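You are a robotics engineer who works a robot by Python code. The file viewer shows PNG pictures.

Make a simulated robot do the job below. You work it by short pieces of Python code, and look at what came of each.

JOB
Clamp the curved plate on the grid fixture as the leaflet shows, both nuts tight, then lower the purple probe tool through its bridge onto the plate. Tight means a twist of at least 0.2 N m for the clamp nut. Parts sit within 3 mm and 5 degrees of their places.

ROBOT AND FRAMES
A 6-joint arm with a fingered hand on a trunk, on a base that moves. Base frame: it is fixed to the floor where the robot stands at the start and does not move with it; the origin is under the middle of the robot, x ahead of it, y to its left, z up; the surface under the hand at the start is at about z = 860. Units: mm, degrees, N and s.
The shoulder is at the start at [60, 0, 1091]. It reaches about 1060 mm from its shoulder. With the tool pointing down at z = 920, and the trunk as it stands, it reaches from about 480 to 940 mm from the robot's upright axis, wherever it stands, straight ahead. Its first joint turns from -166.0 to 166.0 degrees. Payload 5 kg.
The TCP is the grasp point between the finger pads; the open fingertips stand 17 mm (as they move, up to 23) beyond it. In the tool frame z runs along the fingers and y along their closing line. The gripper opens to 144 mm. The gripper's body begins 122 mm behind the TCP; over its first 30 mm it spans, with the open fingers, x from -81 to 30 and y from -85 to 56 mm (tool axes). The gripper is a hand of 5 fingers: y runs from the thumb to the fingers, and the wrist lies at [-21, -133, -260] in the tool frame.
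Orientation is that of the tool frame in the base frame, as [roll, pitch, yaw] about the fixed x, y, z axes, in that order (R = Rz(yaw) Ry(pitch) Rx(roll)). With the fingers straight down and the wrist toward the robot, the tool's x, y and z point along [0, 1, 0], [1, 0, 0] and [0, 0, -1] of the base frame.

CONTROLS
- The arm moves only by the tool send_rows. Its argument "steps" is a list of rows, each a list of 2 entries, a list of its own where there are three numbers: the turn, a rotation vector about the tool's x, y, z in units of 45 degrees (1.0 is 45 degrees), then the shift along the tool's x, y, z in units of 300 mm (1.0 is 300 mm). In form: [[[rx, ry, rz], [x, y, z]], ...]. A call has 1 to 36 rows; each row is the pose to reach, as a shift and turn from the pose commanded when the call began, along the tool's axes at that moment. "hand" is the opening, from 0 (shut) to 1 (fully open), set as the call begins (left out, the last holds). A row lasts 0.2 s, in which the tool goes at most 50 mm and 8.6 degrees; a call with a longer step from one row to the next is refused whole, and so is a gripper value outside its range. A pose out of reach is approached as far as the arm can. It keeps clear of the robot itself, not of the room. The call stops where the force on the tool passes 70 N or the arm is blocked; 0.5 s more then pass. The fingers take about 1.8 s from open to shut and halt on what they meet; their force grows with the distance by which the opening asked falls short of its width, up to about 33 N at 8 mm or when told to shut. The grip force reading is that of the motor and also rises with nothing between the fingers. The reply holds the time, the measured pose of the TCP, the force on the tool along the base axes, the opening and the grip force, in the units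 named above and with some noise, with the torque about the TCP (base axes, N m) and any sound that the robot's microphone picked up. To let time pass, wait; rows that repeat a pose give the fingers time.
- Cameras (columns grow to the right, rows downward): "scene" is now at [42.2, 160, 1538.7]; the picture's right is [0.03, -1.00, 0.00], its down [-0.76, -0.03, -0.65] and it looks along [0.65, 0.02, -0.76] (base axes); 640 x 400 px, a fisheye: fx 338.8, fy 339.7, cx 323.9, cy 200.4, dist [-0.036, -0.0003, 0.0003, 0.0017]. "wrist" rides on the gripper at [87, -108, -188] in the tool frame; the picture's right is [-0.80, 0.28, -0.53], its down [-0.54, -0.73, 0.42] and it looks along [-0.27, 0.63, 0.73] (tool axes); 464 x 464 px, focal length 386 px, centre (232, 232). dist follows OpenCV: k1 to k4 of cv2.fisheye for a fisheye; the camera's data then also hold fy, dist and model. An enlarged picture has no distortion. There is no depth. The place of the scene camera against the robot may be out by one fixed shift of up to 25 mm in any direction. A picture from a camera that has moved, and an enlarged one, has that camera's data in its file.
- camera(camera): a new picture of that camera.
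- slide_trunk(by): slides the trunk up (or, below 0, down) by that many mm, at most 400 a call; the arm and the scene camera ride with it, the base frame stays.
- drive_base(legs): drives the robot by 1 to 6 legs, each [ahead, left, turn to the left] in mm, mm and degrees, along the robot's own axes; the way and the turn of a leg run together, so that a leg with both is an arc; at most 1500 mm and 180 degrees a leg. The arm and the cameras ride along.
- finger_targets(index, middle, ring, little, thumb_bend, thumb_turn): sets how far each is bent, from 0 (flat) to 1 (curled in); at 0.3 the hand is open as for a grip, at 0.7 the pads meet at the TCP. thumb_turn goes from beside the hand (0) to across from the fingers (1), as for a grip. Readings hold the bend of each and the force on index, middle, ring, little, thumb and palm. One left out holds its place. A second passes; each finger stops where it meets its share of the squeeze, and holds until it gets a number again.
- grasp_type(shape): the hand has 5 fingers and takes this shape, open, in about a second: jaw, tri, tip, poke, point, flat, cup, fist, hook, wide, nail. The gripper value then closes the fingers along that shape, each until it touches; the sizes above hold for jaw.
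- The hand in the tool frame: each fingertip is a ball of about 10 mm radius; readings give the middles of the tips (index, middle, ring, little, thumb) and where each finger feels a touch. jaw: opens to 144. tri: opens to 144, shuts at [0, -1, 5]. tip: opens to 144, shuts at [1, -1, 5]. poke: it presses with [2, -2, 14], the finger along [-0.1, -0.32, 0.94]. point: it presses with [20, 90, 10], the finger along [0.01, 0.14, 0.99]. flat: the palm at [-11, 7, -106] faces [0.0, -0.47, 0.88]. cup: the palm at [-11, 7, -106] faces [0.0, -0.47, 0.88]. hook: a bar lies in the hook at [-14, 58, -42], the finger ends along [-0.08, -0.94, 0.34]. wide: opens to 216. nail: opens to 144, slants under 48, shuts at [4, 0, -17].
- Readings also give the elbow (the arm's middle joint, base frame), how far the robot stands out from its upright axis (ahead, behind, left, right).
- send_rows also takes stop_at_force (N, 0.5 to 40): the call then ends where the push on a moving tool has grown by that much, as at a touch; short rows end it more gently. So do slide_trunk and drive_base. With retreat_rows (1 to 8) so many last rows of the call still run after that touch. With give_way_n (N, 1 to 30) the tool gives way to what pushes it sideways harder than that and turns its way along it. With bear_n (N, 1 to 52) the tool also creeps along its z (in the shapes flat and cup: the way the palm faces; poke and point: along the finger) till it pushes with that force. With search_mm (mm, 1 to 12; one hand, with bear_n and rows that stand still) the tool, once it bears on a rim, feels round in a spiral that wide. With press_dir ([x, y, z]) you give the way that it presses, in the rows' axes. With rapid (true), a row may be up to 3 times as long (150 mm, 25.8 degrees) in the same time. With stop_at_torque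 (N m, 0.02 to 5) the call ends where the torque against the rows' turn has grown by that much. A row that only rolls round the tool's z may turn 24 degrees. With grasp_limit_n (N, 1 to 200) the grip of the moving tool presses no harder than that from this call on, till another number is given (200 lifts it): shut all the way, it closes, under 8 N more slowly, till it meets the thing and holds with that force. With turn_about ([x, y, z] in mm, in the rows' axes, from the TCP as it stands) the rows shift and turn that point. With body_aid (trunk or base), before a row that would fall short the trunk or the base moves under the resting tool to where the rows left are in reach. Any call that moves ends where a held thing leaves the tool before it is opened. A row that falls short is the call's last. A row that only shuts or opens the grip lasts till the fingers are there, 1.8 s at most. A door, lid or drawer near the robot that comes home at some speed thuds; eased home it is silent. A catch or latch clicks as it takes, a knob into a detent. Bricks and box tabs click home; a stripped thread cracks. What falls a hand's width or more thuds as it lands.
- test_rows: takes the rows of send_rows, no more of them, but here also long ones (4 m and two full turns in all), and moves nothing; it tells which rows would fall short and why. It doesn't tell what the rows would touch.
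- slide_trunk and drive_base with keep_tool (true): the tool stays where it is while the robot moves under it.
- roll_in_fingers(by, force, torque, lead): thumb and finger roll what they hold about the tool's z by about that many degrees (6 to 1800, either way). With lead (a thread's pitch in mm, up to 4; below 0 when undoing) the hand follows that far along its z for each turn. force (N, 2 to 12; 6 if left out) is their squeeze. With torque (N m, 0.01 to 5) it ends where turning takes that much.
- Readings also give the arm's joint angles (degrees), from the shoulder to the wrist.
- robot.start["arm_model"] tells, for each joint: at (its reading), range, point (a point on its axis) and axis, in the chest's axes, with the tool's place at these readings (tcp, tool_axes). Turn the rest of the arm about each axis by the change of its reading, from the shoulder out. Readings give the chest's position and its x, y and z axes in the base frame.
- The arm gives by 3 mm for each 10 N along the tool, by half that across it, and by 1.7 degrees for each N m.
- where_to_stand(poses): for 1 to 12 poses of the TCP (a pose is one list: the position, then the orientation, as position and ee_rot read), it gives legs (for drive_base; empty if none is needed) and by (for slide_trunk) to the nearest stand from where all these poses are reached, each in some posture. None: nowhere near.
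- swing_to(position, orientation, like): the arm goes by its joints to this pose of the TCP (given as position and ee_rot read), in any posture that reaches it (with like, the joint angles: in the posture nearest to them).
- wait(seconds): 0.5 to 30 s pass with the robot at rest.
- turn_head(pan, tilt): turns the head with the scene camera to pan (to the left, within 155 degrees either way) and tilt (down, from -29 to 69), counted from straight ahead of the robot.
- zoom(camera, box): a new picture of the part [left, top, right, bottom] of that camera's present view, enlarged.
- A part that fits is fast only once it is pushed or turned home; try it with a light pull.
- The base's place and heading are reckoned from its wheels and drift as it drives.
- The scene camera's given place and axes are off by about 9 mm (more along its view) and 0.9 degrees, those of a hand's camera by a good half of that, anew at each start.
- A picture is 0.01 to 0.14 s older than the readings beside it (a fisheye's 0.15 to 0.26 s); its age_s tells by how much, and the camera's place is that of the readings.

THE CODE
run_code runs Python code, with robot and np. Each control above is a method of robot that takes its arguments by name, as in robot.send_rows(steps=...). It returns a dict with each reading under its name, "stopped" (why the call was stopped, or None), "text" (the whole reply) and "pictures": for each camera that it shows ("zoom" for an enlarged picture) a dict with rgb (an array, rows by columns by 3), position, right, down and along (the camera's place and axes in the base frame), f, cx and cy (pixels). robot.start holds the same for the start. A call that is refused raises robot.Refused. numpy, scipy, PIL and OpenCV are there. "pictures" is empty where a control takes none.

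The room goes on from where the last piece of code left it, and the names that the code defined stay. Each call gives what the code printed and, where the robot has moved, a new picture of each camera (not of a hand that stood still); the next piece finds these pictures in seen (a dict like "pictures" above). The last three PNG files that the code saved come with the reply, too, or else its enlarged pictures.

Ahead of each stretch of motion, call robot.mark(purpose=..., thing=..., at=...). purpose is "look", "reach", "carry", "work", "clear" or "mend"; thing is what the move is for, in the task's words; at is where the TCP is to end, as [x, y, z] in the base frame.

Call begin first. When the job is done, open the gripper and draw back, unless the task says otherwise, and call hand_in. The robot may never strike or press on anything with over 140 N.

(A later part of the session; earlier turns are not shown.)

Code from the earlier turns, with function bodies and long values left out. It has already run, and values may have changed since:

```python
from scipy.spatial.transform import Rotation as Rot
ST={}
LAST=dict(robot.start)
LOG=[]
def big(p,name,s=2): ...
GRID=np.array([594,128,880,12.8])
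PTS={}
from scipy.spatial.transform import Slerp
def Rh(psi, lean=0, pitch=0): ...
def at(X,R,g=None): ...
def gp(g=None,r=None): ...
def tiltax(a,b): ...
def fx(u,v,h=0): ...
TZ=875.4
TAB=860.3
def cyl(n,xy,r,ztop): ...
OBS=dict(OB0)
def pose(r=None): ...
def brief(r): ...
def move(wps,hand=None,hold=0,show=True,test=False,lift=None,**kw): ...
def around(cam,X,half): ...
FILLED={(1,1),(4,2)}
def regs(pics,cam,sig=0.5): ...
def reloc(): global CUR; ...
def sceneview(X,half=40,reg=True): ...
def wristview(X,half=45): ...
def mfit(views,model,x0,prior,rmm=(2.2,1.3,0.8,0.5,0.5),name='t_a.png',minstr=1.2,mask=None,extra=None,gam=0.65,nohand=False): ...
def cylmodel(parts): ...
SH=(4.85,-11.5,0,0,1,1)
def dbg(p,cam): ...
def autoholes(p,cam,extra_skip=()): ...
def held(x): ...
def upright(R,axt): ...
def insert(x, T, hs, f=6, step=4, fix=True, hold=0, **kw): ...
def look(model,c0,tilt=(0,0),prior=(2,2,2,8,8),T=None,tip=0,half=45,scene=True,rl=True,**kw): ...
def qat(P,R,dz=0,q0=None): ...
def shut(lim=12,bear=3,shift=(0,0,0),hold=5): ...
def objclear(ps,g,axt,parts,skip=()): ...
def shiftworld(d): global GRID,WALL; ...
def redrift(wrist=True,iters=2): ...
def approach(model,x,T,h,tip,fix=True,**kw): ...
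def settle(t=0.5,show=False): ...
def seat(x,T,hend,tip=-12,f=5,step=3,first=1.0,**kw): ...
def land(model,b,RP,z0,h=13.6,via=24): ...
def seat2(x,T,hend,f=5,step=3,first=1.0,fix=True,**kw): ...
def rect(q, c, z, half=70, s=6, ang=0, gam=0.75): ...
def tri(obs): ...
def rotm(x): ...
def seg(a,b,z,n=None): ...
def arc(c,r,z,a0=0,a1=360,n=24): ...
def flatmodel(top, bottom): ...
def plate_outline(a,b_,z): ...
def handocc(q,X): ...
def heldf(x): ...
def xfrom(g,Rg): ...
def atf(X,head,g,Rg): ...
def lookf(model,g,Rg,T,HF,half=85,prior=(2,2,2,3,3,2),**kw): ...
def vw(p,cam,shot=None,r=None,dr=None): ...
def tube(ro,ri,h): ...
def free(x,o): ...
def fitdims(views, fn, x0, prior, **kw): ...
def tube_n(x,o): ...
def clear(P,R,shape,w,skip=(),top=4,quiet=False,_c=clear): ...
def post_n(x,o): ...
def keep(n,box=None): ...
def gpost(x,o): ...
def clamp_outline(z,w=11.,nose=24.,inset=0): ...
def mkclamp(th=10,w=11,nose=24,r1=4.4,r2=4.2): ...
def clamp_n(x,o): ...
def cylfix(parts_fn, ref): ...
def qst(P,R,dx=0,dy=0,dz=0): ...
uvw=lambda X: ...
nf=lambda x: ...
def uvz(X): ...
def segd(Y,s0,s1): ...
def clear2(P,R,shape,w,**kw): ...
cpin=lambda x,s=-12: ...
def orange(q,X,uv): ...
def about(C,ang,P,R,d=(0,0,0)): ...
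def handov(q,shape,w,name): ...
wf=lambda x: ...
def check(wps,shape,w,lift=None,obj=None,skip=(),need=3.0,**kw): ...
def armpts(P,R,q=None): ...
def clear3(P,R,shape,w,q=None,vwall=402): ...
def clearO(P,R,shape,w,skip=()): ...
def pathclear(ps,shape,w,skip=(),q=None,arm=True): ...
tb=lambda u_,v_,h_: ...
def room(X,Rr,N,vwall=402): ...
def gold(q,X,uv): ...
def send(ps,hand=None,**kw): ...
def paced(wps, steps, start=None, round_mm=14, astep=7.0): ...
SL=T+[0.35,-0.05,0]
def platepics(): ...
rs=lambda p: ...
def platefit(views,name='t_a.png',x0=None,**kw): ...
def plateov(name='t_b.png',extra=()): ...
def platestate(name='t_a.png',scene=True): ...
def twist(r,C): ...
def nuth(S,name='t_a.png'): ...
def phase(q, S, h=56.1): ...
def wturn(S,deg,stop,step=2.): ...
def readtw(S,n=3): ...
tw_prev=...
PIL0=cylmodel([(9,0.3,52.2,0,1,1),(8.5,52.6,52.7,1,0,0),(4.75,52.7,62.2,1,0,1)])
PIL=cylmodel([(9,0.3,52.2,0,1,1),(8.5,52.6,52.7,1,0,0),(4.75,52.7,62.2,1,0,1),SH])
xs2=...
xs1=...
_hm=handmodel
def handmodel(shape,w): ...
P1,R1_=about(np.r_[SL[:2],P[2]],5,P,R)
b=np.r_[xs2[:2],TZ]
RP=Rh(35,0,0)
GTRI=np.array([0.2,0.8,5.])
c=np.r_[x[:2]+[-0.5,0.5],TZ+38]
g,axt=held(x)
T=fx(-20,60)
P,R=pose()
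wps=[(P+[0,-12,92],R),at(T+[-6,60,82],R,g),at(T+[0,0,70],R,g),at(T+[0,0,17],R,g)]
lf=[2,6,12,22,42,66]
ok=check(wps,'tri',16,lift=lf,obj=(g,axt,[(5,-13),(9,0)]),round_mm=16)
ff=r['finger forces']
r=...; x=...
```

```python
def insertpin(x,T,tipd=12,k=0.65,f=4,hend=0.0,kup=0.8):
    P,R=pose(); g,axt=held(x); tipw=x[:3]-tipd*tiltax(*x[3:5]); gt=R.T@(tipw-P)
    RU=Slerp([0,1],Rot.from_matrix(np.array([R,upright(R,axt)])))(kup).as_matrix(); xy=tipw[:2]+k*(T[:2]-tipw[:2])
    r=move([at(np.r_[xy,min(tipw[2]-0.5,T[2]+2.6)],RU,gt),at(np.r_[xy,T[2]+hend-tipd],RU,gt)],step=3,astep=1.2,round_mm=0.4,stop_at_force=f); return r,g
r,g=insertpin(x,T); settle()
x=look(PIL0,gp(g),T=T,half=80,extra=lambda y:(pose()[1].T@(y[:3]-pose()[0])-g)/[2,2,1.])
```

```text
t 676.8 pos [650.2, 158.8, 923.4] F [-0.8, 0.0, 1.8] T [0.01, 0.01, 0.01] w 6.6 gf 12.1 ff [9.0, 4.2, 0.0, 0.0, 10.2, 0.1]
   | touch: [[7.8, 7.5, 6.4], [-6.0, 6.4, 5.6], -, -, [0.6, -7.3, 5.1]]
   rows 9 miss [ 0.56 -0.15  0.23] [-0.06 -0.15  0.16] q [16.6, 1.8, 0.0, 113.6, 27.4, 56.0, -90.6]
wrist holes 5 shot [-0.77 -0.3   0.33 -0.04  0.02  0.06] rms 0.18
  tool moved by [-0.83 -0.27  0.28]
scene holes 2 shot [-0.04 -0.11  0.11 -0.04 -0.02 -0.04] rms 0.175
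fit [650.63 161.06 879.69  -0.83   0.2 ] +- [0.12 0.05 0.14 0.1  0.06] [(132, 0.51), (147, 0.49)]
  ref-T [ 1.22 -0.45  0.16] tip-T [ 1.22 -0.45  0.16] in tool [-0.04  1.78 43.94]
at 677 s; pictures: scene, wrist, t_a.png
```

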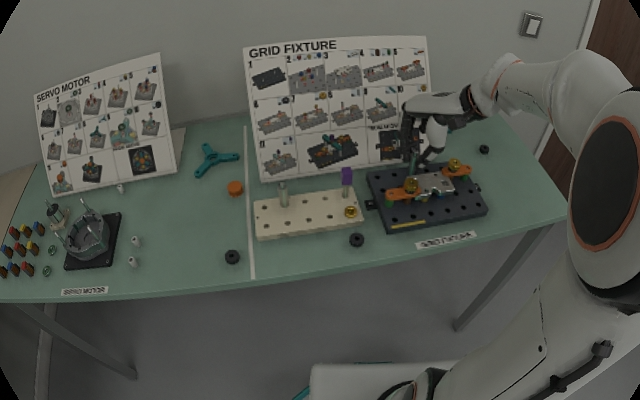

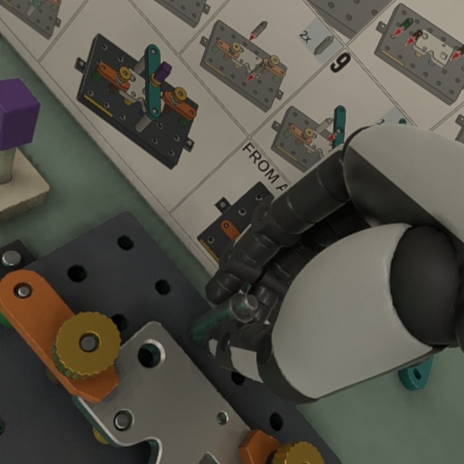

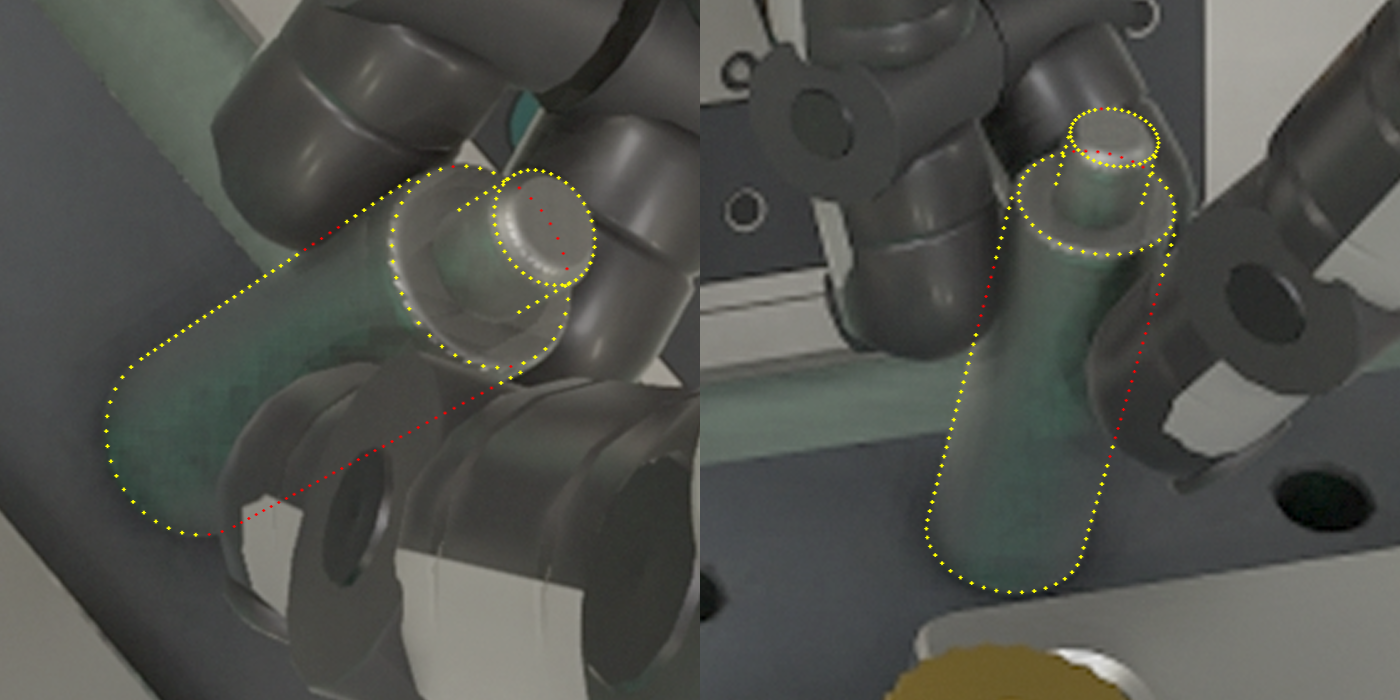

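```python
FILLED.add((2,3)); cyl('pilB',fx(-20,60),9,GRID[2]+53.3); cyl('pilB_',fx(-20,60),4.8,GRID[2]+63.3)
P,R=pose(); b=np.r_[xs1[:2]+[0.6,-0.3],TZ]; RP=Rh(35,0,0)
lf=[0,1,6,18,34,48]
wps=[(P+[-14,30,58],None),at(b+[4,-40,103],RP),at(b+[0,0,95],RP),at(b+[0,0,74],RP)]
if check(wps,'tri',32,lift=lf,skip=('p1','pilB'),round_mm=16):
    robot.mark(purpose='clear',thing='grey pillar',at=[float(v) for v in P+[0,0,48]])
    move([],lift=lf,hand=0.215)
    robot.mark(purpose='reach',thing='second grey pillar',at=[float(v) for v in at(b+[0,0,38],RP)[0]])
    r=move(wps,round_mm=16); settle()
    x=look(PIL0,b,prior=(2,2,.25,.5,.5),rl=False,scene=False,half=75); print(x[:3]+38*tiltax(*x[3:5])-gp())
```

```text
hand (4.2, 'plate', 'th0') at 0 / 48 end (70.2, 'tray', 'idx0') obj None
q min [-26. -15. 109.  -1.  38. -90.   0.] max [ 16.   2. 123.  27.  62. -25.   0.] end [-26. -13. 123.  -0.  38. -25.   0.]
17 every row is in reach
t 680.1 pos [648.0, 159.6, 971.8] F [-0.4, 0.3, -0.1] T [-0.01, -0.03, -0.03] w 32.0 gf 0.1 ff [0.0, 0.2, 0.0, 0.0, 0.0, 0.0]
   rows 6 miss [-0.5   0.5   0.12] [-0.01 -0.03  0.01] q [16.7, -0.4, 0.0, 109.1, 21.9, 62.2, -87.0]
t 682.8 pos [551.6, 434.1, 953.9] F [0.4, -0.8, 0.2] T [-0.02, -0.01, -0.01] w 32.0 gf 0.0 ff [0.0, 0.0, 0.0, 0.0, 0.0, 0.0]
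   rows 11 miss [ 0.62  0.57 -0.25] [ 0.1  -0.05 -0.15] q [-25.9, -12.4, 0.0, 123.2, 0.4, 38.1, -25.4]
fit [551.09 434.03 875.35  -0.05   0.27] +- [0.14 0.06 0.24 0.11 0.08] [(134, 0.28)]
[ -0.84  -0.18 -35.73]
at 683 s; pictures: scene, wrist, t_a.png
```

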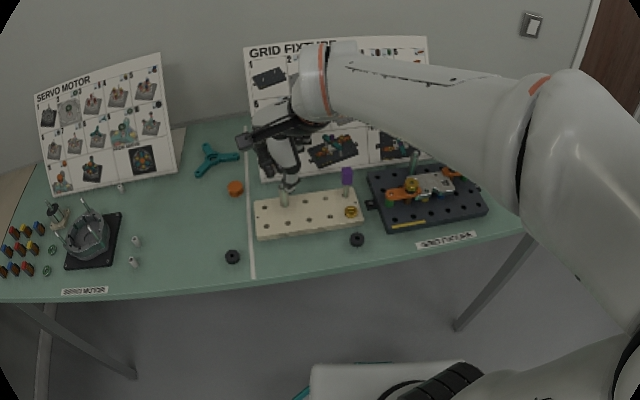

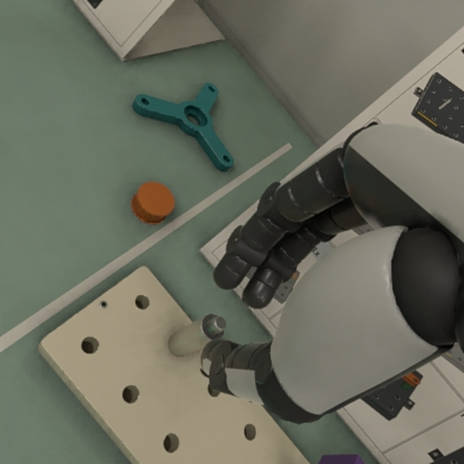

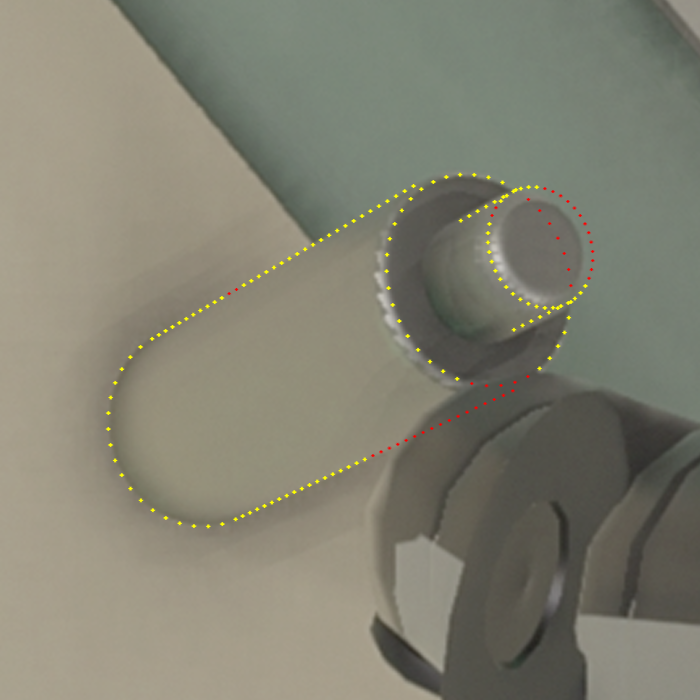

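```python
c=np.r_[x[:2]+[0.2,0.1],TZ+43]
r=move([at(c+[0,0,25],RP),at(c,RP)],step=8,round_mm=3,stop_at_force=3)
r=shut(lim=10,bear=0); print(r['fingertips'])
x=look(PIL0,np.r_[x[:2],TZ],prior=(2,2,.4,2,2),rl=False,scene=False,half=75); print(x[:3]-gp(),held(x))
g,axt=held(x); T=fx(20,-60); P,R=pose(); RE=upright(R,axt)
for n in ('p1','p1_'): OBS.pop(n,None)
wps=[(P+[-12,-25,88],R),at(fx(-170,-35,92),R,g),at(T+[-4,55,86],RE,g),at(T+[0,0,66],RE,g),at(T+[0,0,17],RE,g)]
lf=[2,6,12,22,42,66]
ok=check(wps,'tri',16,lift=lf,obj=(g,axt,[(5,-13),(9,0)]),round_mm=16)
ff=r['finger forces']
if ok and ff[4]>4 and min(ff[:2])>1.5 and np.hypot(*g[:2]-[0.2,1])<3:
    robot.mark(purpose='carry',thing='second grey pillar',at=[float(v) for v in at(T,R,g)[0]])
    r=move(wps,lift=lf,round_mm=16,grasp_limit_n=12); MISS=pose()[0]-wps[-1][0]
    settle()
    x=look(PIL,gp(g),T=T,tip=-12,half=80,extra=lambda y:(pose()[1].T@(y[:3]-pose()[0])-g)/[2,2,.6])
```

```text
t 685.0 pos [552.0, 433.4, 923.3] F [-0.7, -1.1, 0.3] T [-0.01, -0.01, -0.02] w 32.0 gf 0.0 ff [0.0, 0.0, 0.1, 0.0, 0.0, 0.0]
   rows 7 miss [ 0.63 -0.06 -0.05] [0.08 0.06 0.15] q [-25.8, -10.8, 0.0, 126.1, 3.8, 33.2, -26.7]
t 687.4 pos [551.8, 433.5, 923.5] F [-0.2, -0.1, 0.5] T [0.03, 0.03, 0.01] w 8.2 gf 10.2 ff [5.4, 4.6, 0.1, 0.0, 8.4, 0.0]
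   | mean force: [-0.22, -0.03, 0.2]
   | touch: [[7.9, 9.1, 4.6], [-6.2, 6.4, 4.9], -, -, [2.0, -6.1, 5.3]]
   rows 6 miss [0.21 0.02 0.08] [ 0.07 -0.01  0.07] q [-25.8, -10.9, 0.0, 126.1, 3.8, 33.1, -26.6]
[[12.5, 15.5, 5.9], [-11.9, 10.6, 5.1], [-34.3, -8.7, -91.1], [-52.5, -8.7, -98.7], [0.7, -14.4, 4.4]]
fit [552.22 434.16 875.54  -0.62   0.78] +- [0.26 0.09 0.37 0.19 0.11] [(104, 0.97)]
[  0.1    0.04 -42.89] (array([ 0.07,  0.87, 47.89]), array([ 0.02, -0.  , -1.  ]))
hand (25.8, 'plate', 'mid0') at 58 / 59 end (25.8, 'plate', 'mid0') obj (20.1, 'nutL')
q min [ -26.  -25.  118.   -2.   33. -103.    0.] max [ 30. -11. 126.  22.  75. -26.   0.] end [  30.  -11.  123.   22.   69. -103.    0.]
19 every row is in reach
t 691.5 pos [540.1, 94.6, 946.1] F [0.3, -0.6, -0.8] T [-0.02, 0.0, 0.04] w 7.7 gf 11.8 ff [7.2, 5.3, 0.1, 0.0, 9.7, 0.1]
   | touch: [[7.9, 9.2, 5.2], [-7.6, 5.6, 5.8], -, -, [1.8, -6.8, 5.3]]
   rows 19 miss [-0.58  0.09  0.85] [-0.01  0.23  0.09] q [30.2, -10.9, 0.0, 122.8, 20.8, 69.4, -102.6]
wrist holes 12 shot [-0.24  0.4   0.7  -0.08  0.05  0.03] rms 0.165
  tool moved by [-0.4   0.2   0.59]
scene holes 4 shot [ 0.11 -0.24 -0.02 -0.03 -0.01 -0.03] rms 0.07
fit [539.18  96.21 899.53   2.1    1.75] +- [0.07 0.04 0.1  0.07 0.05] [(141, 0.36), (163, 0.42)]
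  ref-T [-2.18  0.46 19.99] tip-T [-2.62  0.09  8.01] in tool [ 0.7   0.57 46.96]
at 692 s; pictures: scene, wrist, t_a.png
```

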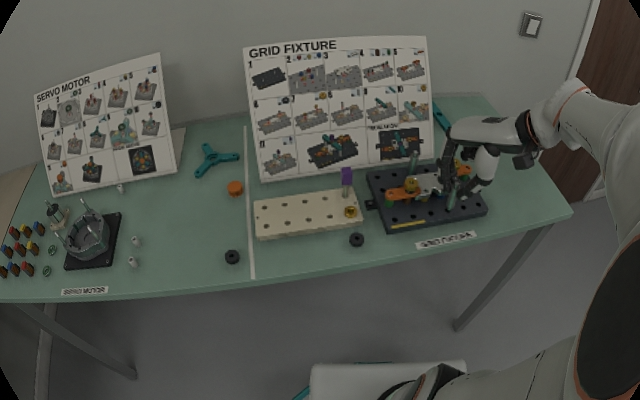

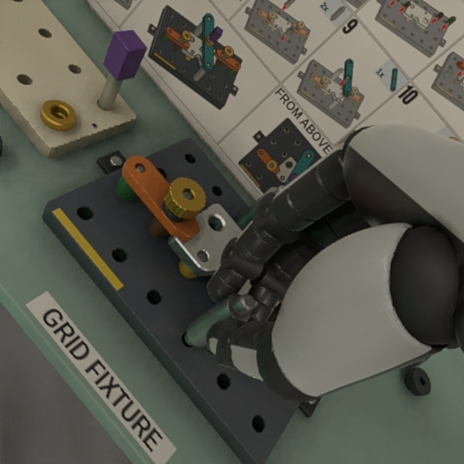

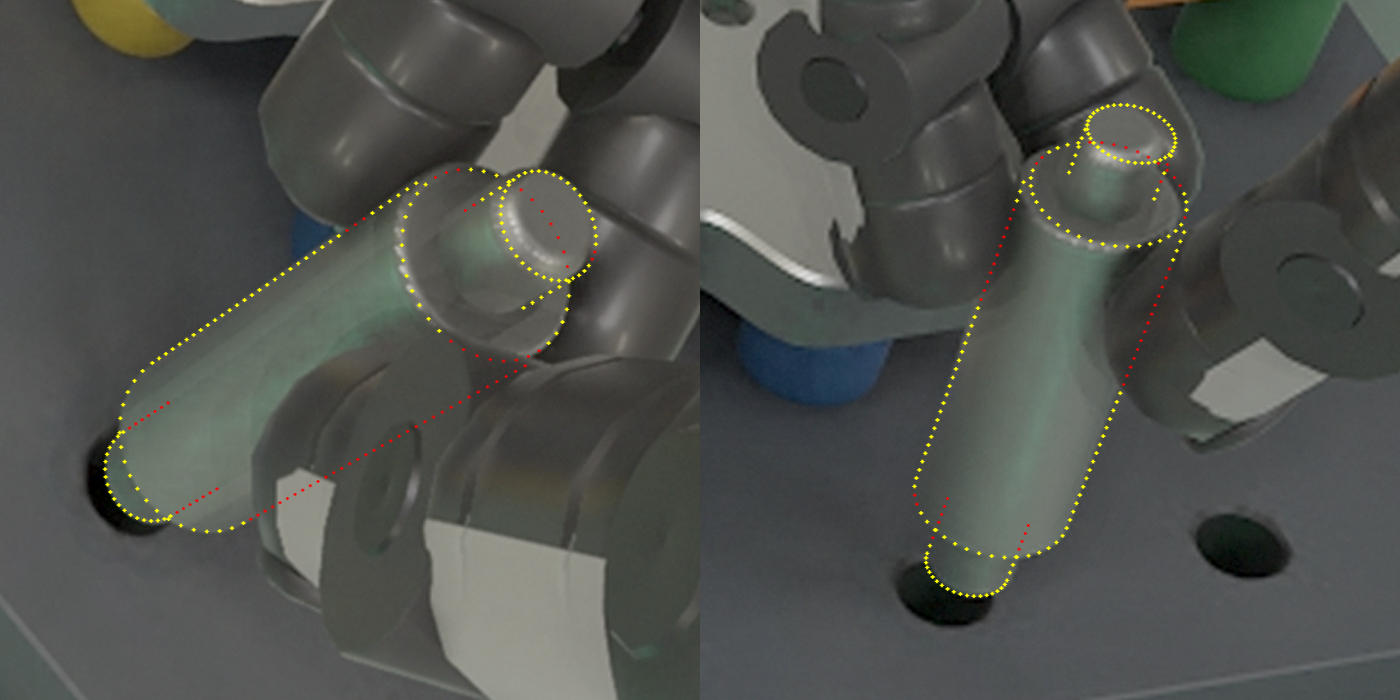

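```python
import inspect
print(pose(), x, T, g)
```

```text
(array([539.89,  94.7 , 946.47]), array([[-0.58,  0.82, -0.02],
       [ 0.82,  0.58,  0.01],
       [ 0.02, -0.01, -1.  ]])) [539.18  96.21 899.53   2.1    1.75] [541.36  95.75 879.53] [ 0.07  0.87 47.89]
at 692 s; pictures: none, as the robot has not moved
```

```python
robot.mark(purpose='carry',thing='front pillar',at=[float(T[0]),float(T[1]),927.0])
r,g=insertpin(x,T,k=0.7)
settle()
x=look(PIL0,gp(g),T=T,half=80,extra=lambda y:(pose()[1].T@(y[:3]-pose()[0])-g)/[2,2,1.])
print(x)
```

```text
t 694.0 pos [541.0, 93.1, 928.6] F [-0.7, 0.8, 2.9] T [0.01, -0.03, 0.01] w 7.7 gf 12.1 ff [7.9, 5.1, 0.0, 0.0, 9.7, 0.0]
   | touch: [[7.7, 8.8, 4.8], [-7.3, 5.5, 4.6], -, -, [2.2, -5.8, 3.3]]
   rows 9 miss [ 0.5  -0.05  1.09] [ 0.11 -0.08 -0.02] q [32.2, -9.9, 0.0, 125.5, 26.0, 67.5, -108.1]
wrist holes 6 shot [-0.51 -1.12 -0.94 -0.06  0.01 -0.01] rms 0.155
  tool moved by [-0.55 -1.33 -0.97]
scene holes 4 shot [ 0.1  -0.43 -0.01 -0.01 -0.01 -0.05] rms 0.16
fit [541.73  95.49 880.39   0.08  -0.64] +- [0.09 0.05 0.11 0.09 0.06] [(122, 0.36), (141, 0.31)]
  ref-T [ 0.37 -0.26  0.86] tip-T [ 0.37 -0.26  0.86] in tool [ 1.01  1.8  46.87]
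[541.73  95.49 880.39   0.08  -0.64]
at 694 s; pictures: scene, wrist, t_a.png
```

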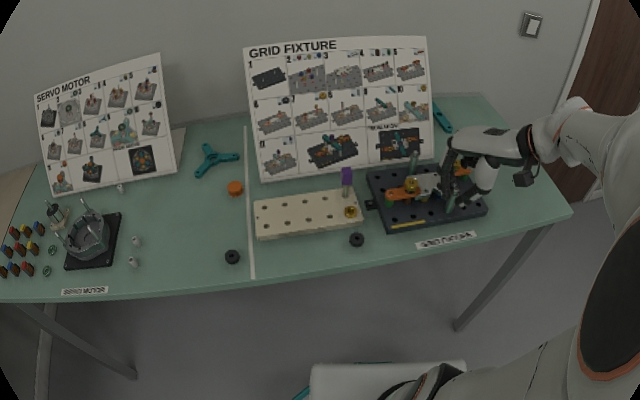

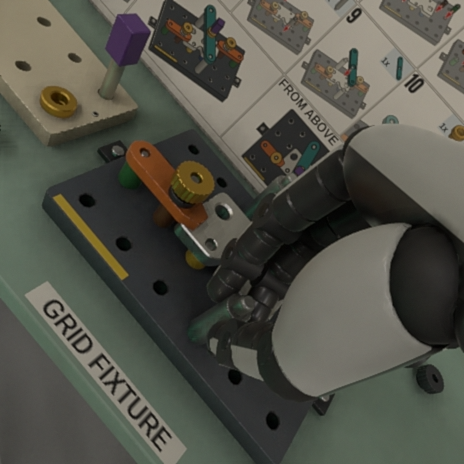

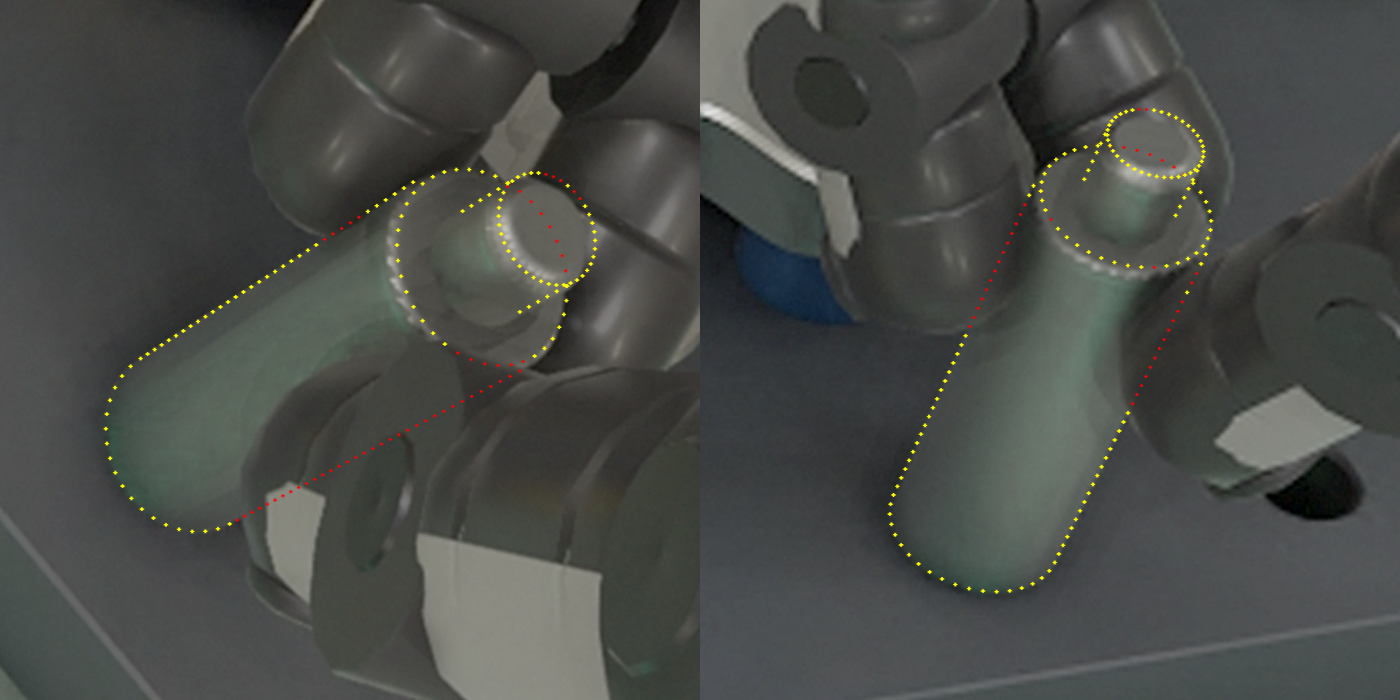

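```python
FILLED.add((3,0)); cyl('pilF',fx(20,-60),9,GRID[2]+53.3); cyl('pilF_',fx(20,-60),4.8,GRID[2]+63.3)
P,R=pose()
robot.mark(purpose='clear',thing='front pillar',at=[float(P[0]),float(P[1]),float(P[2]+48)])
r=move([],lift=[0,1,6,18,34,48],hand=0.215)
print(list(OBS.keys())); print(PTS); print(list(ST.keys()))
```

```text
t 697.2 pos [538.9, 91.8, 973.1] F [0.9, 0.0, 0.3] T [-0.02, 0.0, 0.02] w 30.9 gf 0.0 ff [0.0, 0.0, 0.0, 0.0, 0.0, 0.0]
   rows 6 miss [-0.62  0.   -1.02] [-0.01 -0.02  0.05] q [32.2, -12.3, 0.0, 121.1, 21.1, 73.5, -104.7]
['bush', 'probe', 'studL', 'studR', 'plate_', 'plate__', 'plate___', 'plate____', 'plate_____', 'plate______', 'plate_______', 'plate________', 'plate_________', 'plate__________', 'plate___________', 'plate____________', 'plate_____________', 'plate______________', 'plate_______________', 'plate________________', 'plate_________________', 'plate__________________', 'plate___________________', 'plate____________________', 'plate_____________________', 'plate______________________', 'plate_______________________', 'plate________________________', 'plate_________________________', 'plate__________________________', 'plate___________________________', 'plate____________________________', 'white1', 'sleeveR', 'sv1', 'sv2', 'svh', 'sleeveL', 'gR', 'gR_', 'gL', 'gL_', 'clampR', 'clampR_', 'clampR__', 'clampR___', 'clampR____', 'knutR', 'bridge', 'bridge_', 'bridge__', 'bridge___', 'bridge____', 'bridge_____', 'clampL', 'clampL_', 'clampL__', 'clampL___', 'clampL____', 'cap', 'knutL', 'tray', 'tray_', 'tray__', 'tray___', 'tray____', 'tray_____', 'tray______', 'tray_______', 'tray________', 'tray_________', 'tray__________', 'tray___________', 'tray____________', 'tray_____________', 'washerL', 'washerR', 'nutL', 'nutR', 'pilB', 'pilB_',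 'pilF', 'pilF_']
{'blue1': array([494.42, 463.33, 886.35]), 'blue2': array([523.15, 340.54, 885.51]), 'bush': array([532.16, 299.75, 884.61]), 'g1': array([540.26, 473.39, 908.32]), 'g2': array([559.75, 392.32, 907.29]), 'knut': array([471.72, 288.42, 876.38]), 'p1': array([551.82, 433.73, 934.46]), 'p2': array([568.78, 351.36, 936.94]), 'red': array([504.5 , 422.72, 895.  ]), 'scrL': array([514.85, 484.66, 875.11]), 'scrR': array([559.06, 289.55, 876.14]), 'tabL': array([566.81, 257.4 , 867.65]), 'yel': array([513.67, 381.66, 896.2 ]), 'nut1': array([801.86, 696.99, 860.3 ]), 'nut2': array([825.66, 612.01, 860.3 ]), 'clR': array([ 888.97, -130.94,  860.26]), 'washR': array([ 806.79, -120.07,  860.3 ]), 'washL': array([526. , 523.2, 860.3]), 'bridge': array([903.05,  31.63, 860.3 ])}
['s0_tray', 's0_fix', 's0_plate', 's0_nuts', 's0_right', 's0_slR', 'w0_fix', 'w0_br', 's0_zf', 'w0_slR', 's0_hand', 's0_clR', 's0_clL', 'w1_above', 's1_fix', 's1_tray', 'w1_fix', 's1_plate', 's1_slL', 's1_nuts', 's1_right', 's1_slR', 'w2_a', 'w2_b', 'w2_f', 'w3', 'w3_plate', 'wn', 'w4a', 'w4b', 'w4c', 'w5_right', 'w6_nuts', 'w6_wash', 'w6_full', 'w7_nuts', 'w7_wash', 'w7_full', 'w7_clL', 's2_clL', 's2_nuts', 's2_gap', 's2_left', 's2_door', 'w8_br', 'w8_wash', 's3_br', 's3_nuts', 'w9_hand', 'w10_gap']
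at 697 s; pictures: scene, wrist
```

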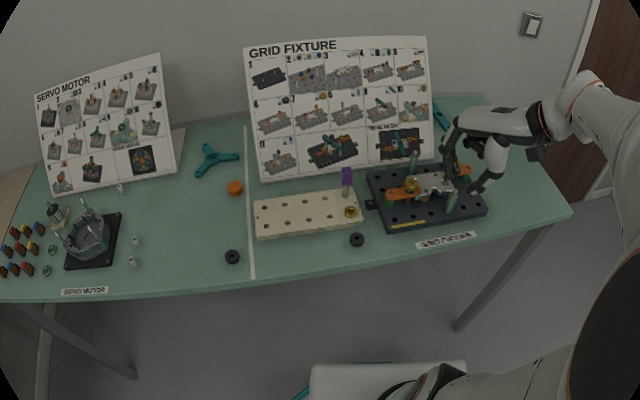

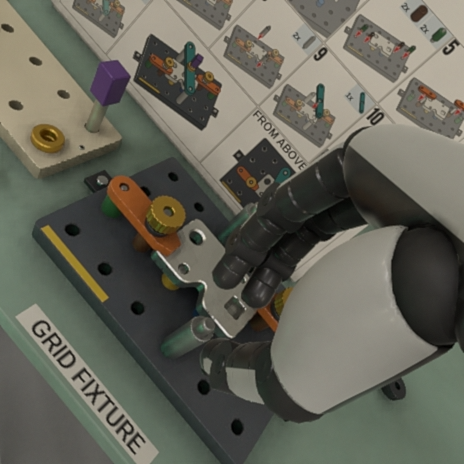

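```python
from PIL import Image
a=robot.zoom(camera='scene',box=[290,118,435,185])['pictures']['zoom']
Image.fromarray(a['rgb']).resize((a['rgb'].shape[1]*2,a['rgb'].shape[0]*2),Image.BICUBIC).save('l1.png')
b=robot.zoom(camera='scene',box=[335,85,435,135])['pictures']['zoom']
Image.fromarray(b['rgb']).resize((b['rgb'].shape[1]*2,b['rgb'].shape[0]*2),Image.BICUBIC).save('l2.png')
c=robot.zoom(camera='scene',box=[405,85,505,148])['pictures']['zoom']
Image.fromarray(c['rgb']).resize((c['rgb'].shape[1]*2,c['rgb'].shape[0]*2),Image.BICUBIC).save('l3.png')
print(a['rgb'].shape)
```

```text
(640, 640, 3)
at 697 s; pictures: l1.png, l2.png, l3.png
```

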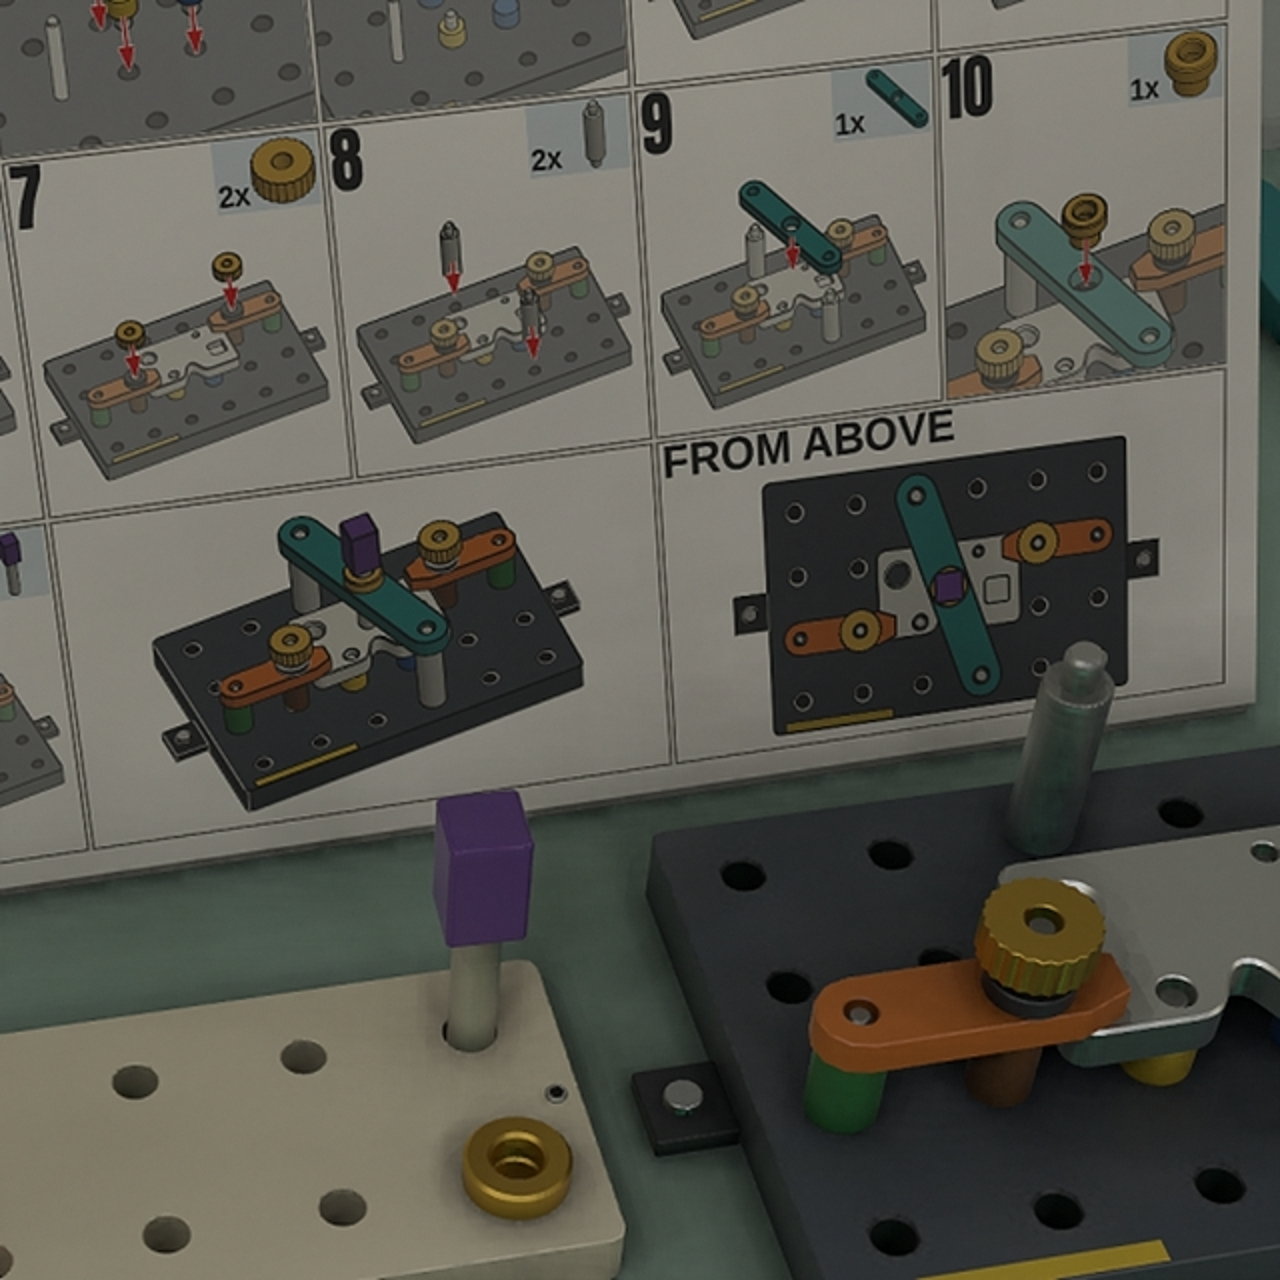

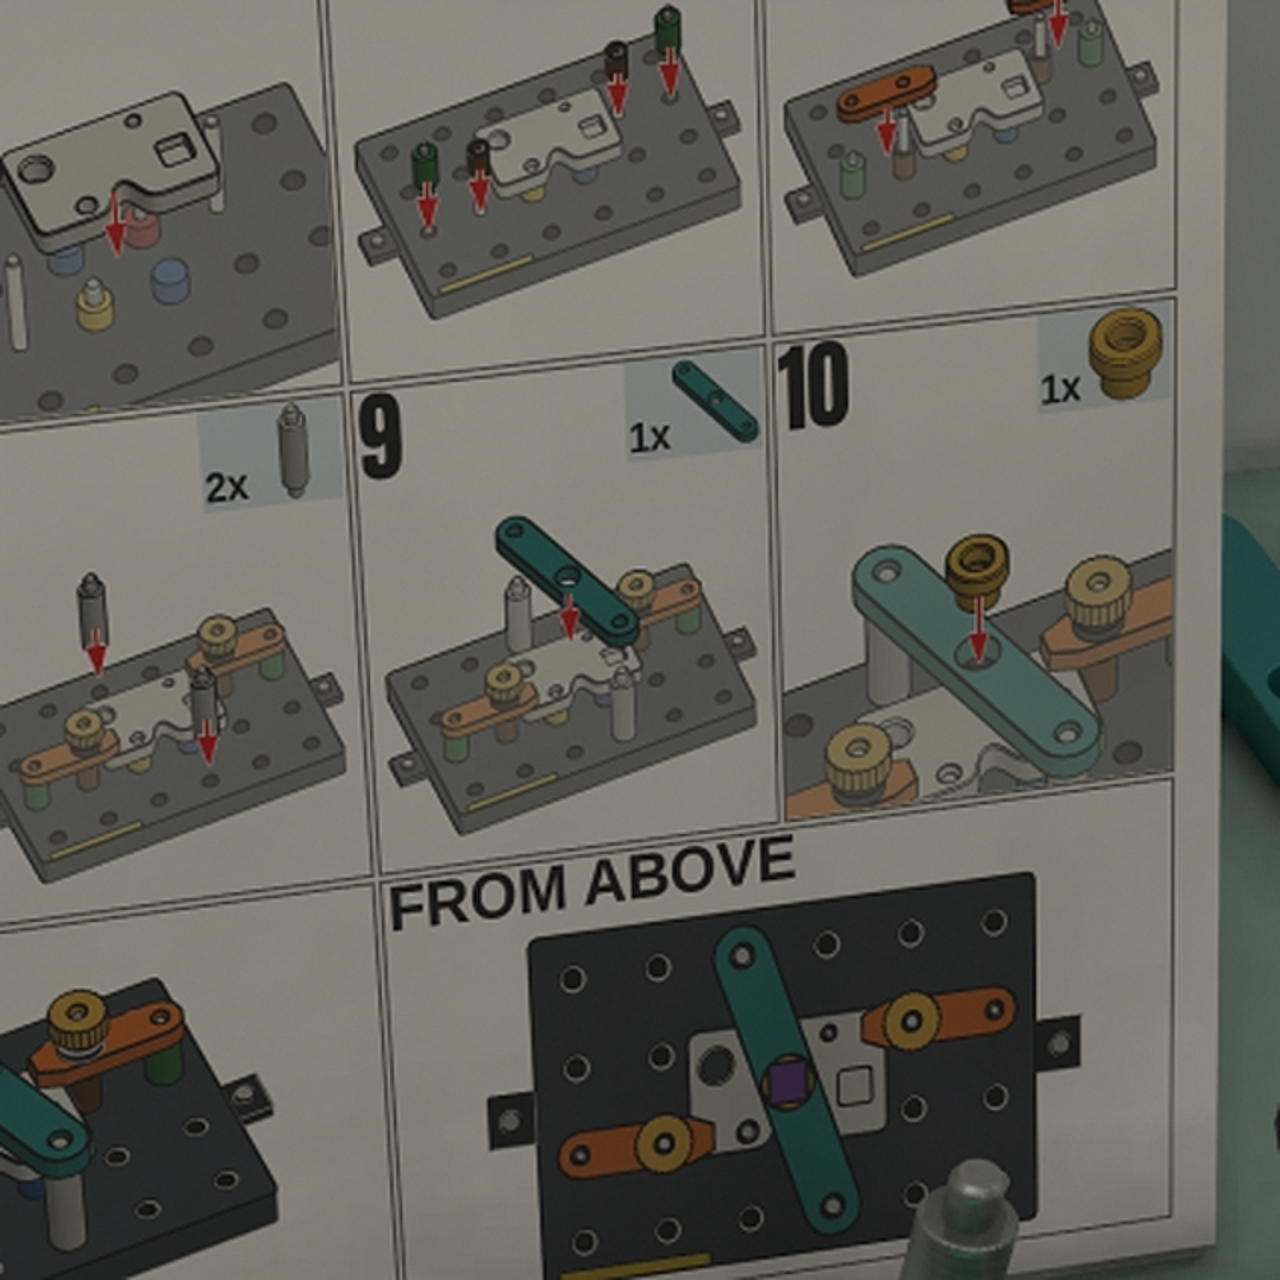

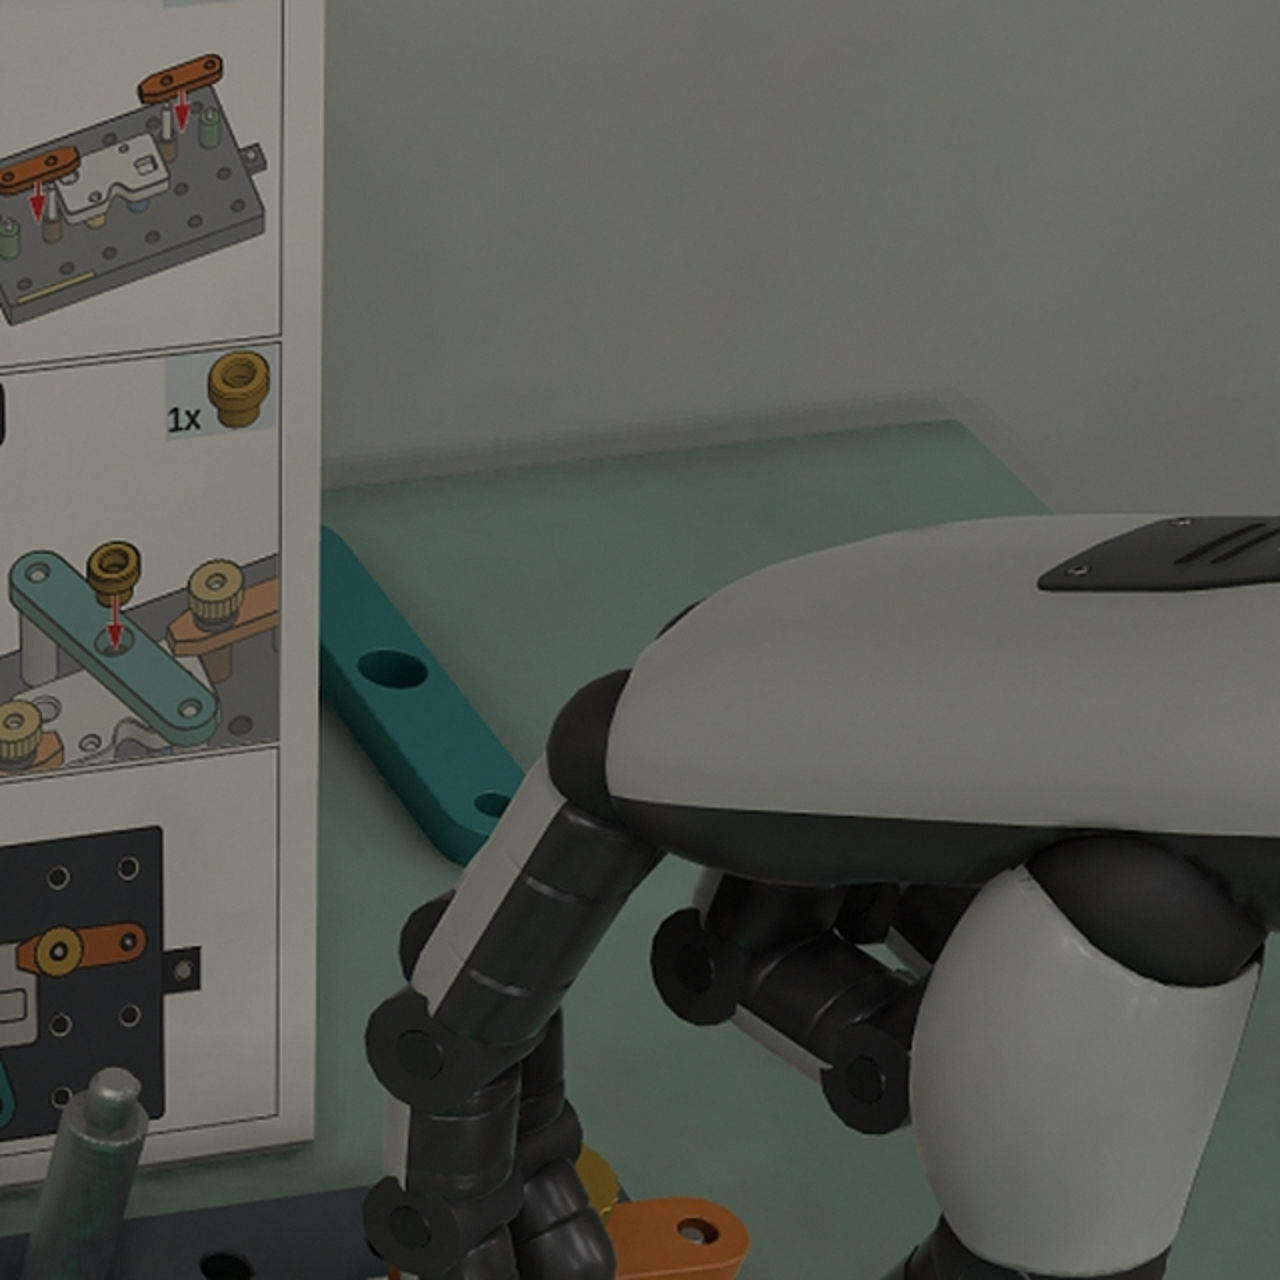

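```python
ims=[]
for k in ['w8_br','s3_br','w0_br']:
    q=ST[k]; ims.append(rect(q,PTS['bridge'],TAB+12,half=100,s=3,ang=13))
    print(k,q['position'])
Image.fromarray(np.hstack(ims)).save('b.png')
```

```text
w8_br [ 724.18 -105.58 1049.56]
s3_br [ 112.23  335.69 1399.  ]
w0_br [ 427.1  154.3 1302.3]
at 697 s; pictures: b.png
```

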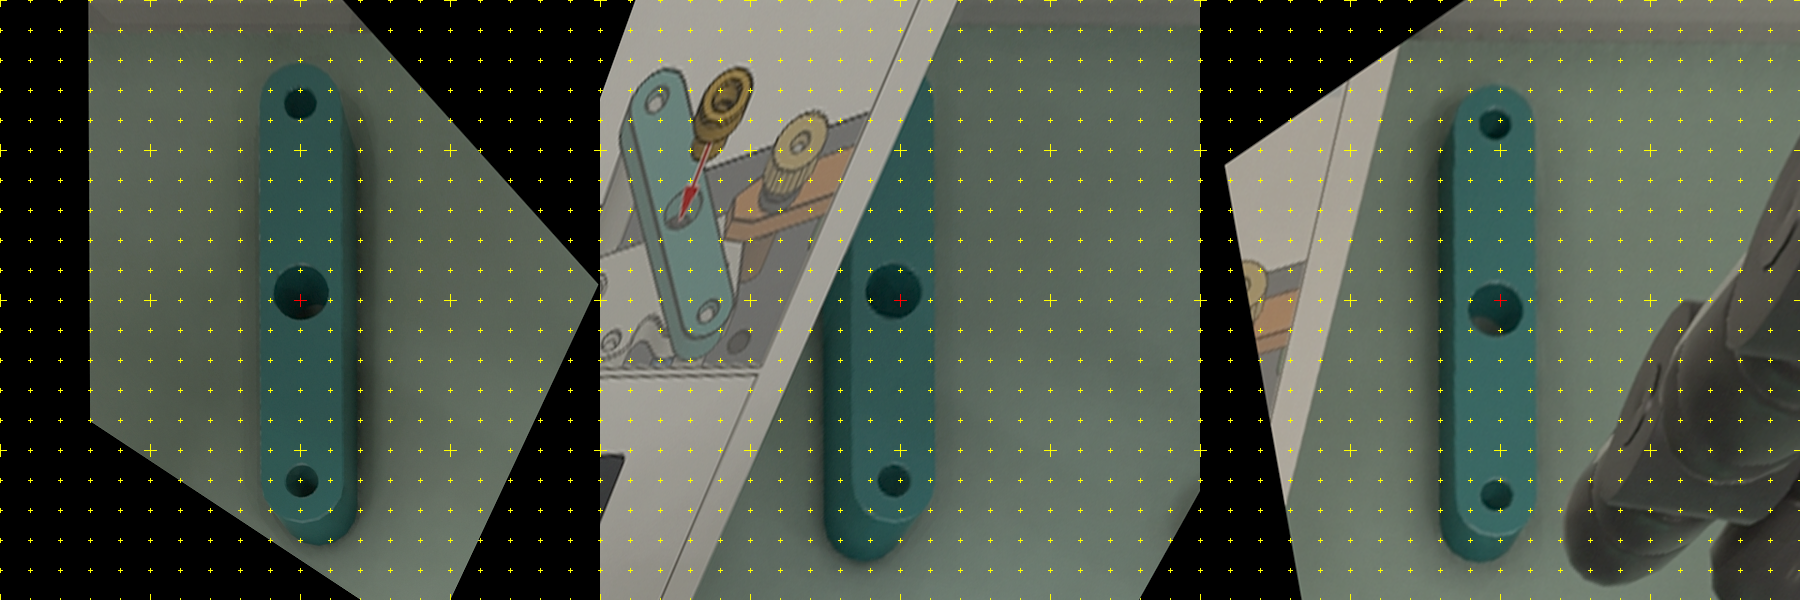

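```python
HL=63.246
def bar_outline(z,w,L=HL):
    return [seg((-L,-w),(L,-w),z,26),arc((L,0),w,z,-90,90,14),seg((L,w),(-L,w),z,26),arc((-L,0),w,z,90,270,14)]
def mkbridge(th=10,w=13.7,r1=5.3,r2=9.3): return flatmodel(bar_outline(th-0.1,w)+[arc((HL,0),r1,th,n=16),arc((-HL,0),r1,th,n=16),arc((0,0),r2,th,n=22)],bar_outline(0.1,w))
def sized(x,o): return mkbridge(*x[6:10])(x[:6],o)
sized.vis=lambda x,o,X: mkbridge(*x[6:10]).vis(x[:6],o,X)
for k,dx in (('w8_br',3),('w0_br',-2)):
    xs=mfit([ST[k]],sized,np.r_[PTS['bridge'][:2]+[dx,0.5],TAB,0,0,13,10,13.7,5.3,9.3],(4,4,3,.3,.3,3,3,2,1,1),rmm=(3,2.2,1.3,0.8,0.5,0.5),name=f'b_{k}.png',nohand=True)
```

```text
fit [906.97  32.99 859.56  -0.05   0.1   13.25  11.43  13.84   5.35   9.17] +- [0.66 0.52 0.78 0.18 0.25 0.1  0.19 0.07 0.07 0.08] [(171, 0.24)]
fit [904.92  31.17 856.05   0.54   0.06  12.94  11.23  13.73   5.08   8.95] +- [1.83 0.48 1.73 0.21 0.28 0.13 0.28 0.1  0.13 0.16] [(172, 0.23)]
at 697 s; pictures: b_w8_br.png, b_w0_br.png
```

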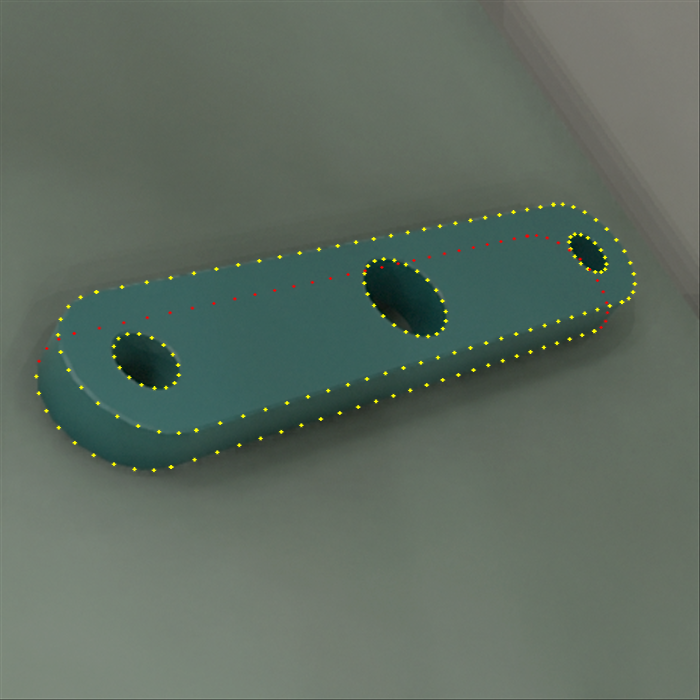

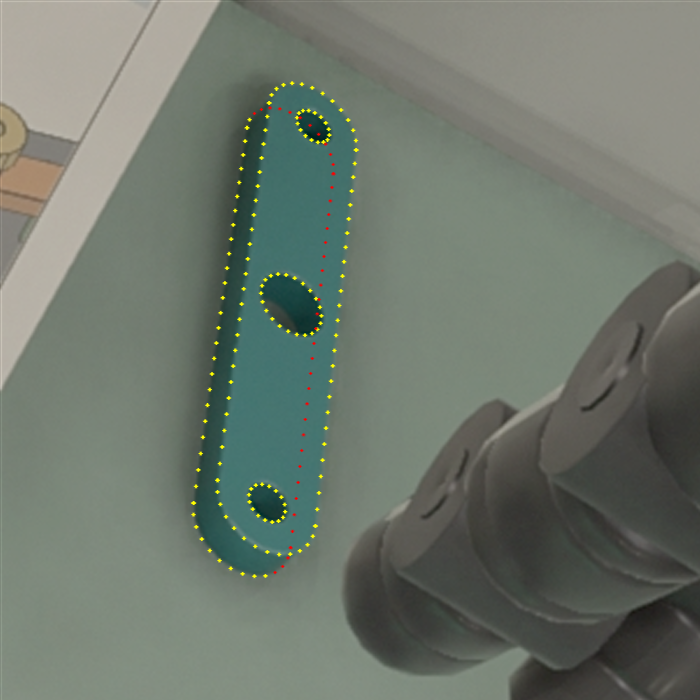

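```python
BR=mkbridge(11.7,13.9,5.3,9.2)
PTS['bridge']=np.r_[905.8,32.3,TAB]
print(LAST['text'])
seenb=[]
for r_ in LOG:
    for k in r_:
        if 'base' in k and k not in ('text',):
            b_=tuple(np.round(np.ravel(r_[k])/5)*5)
            if (k,b_) not in seenb: seenb.append((k,b_))
print(seenb)
```

```text
time_s: 697.2
position: [538.9, 91.8, 973.1]
ee_rot: [178.0, -1.3, 125.4]
contact_force: [0.9, 0.0, 0.3]
ft_torque: [-0.02, 0.0, 0.02]
gripper_width: 30.9
gripper_force: 0.0
shape: tri
bend: [0.61, 0.61, 0.95, 0.96, 0.61, 1.0]
finger forces: [0.0, 0.0, 0.0, 0.0, 0.0, 0.0]
fingertips: [[13.2, 25.5, 7.1], [-11.6, 26.1, 5.5], [-36.0, -10.0, -78.5], [-51.9, -11.9, -88.0], [0.6, -27.5, 4.2]]
joint angles: [32.2, -12.3, 0.0, 121.1, 21.1, 73.5, -104.7]
elbow: [100.9, 199.0, 1323.8]
joints allow a turn about the tool's z of: [280.0, -60.0]
trunk travel left (down, up): [-378.0, 212.0]
robot x, y, heading: [71.0, 178.6, 0.2]
stands out: [548.0, 319.0, 319.0, 319.0]
chest position: [71.1, 182.0, 969.2]
chest axes: [[1.0, -0.0005, -0.0004], [0.0005, 1.0, -0.0001], [0.0004, 0.0001, 1.0]]
head pan, tilt: [1.9, 49.7]
[]
at 697 s; pictures: none, as the robot has not moved
```

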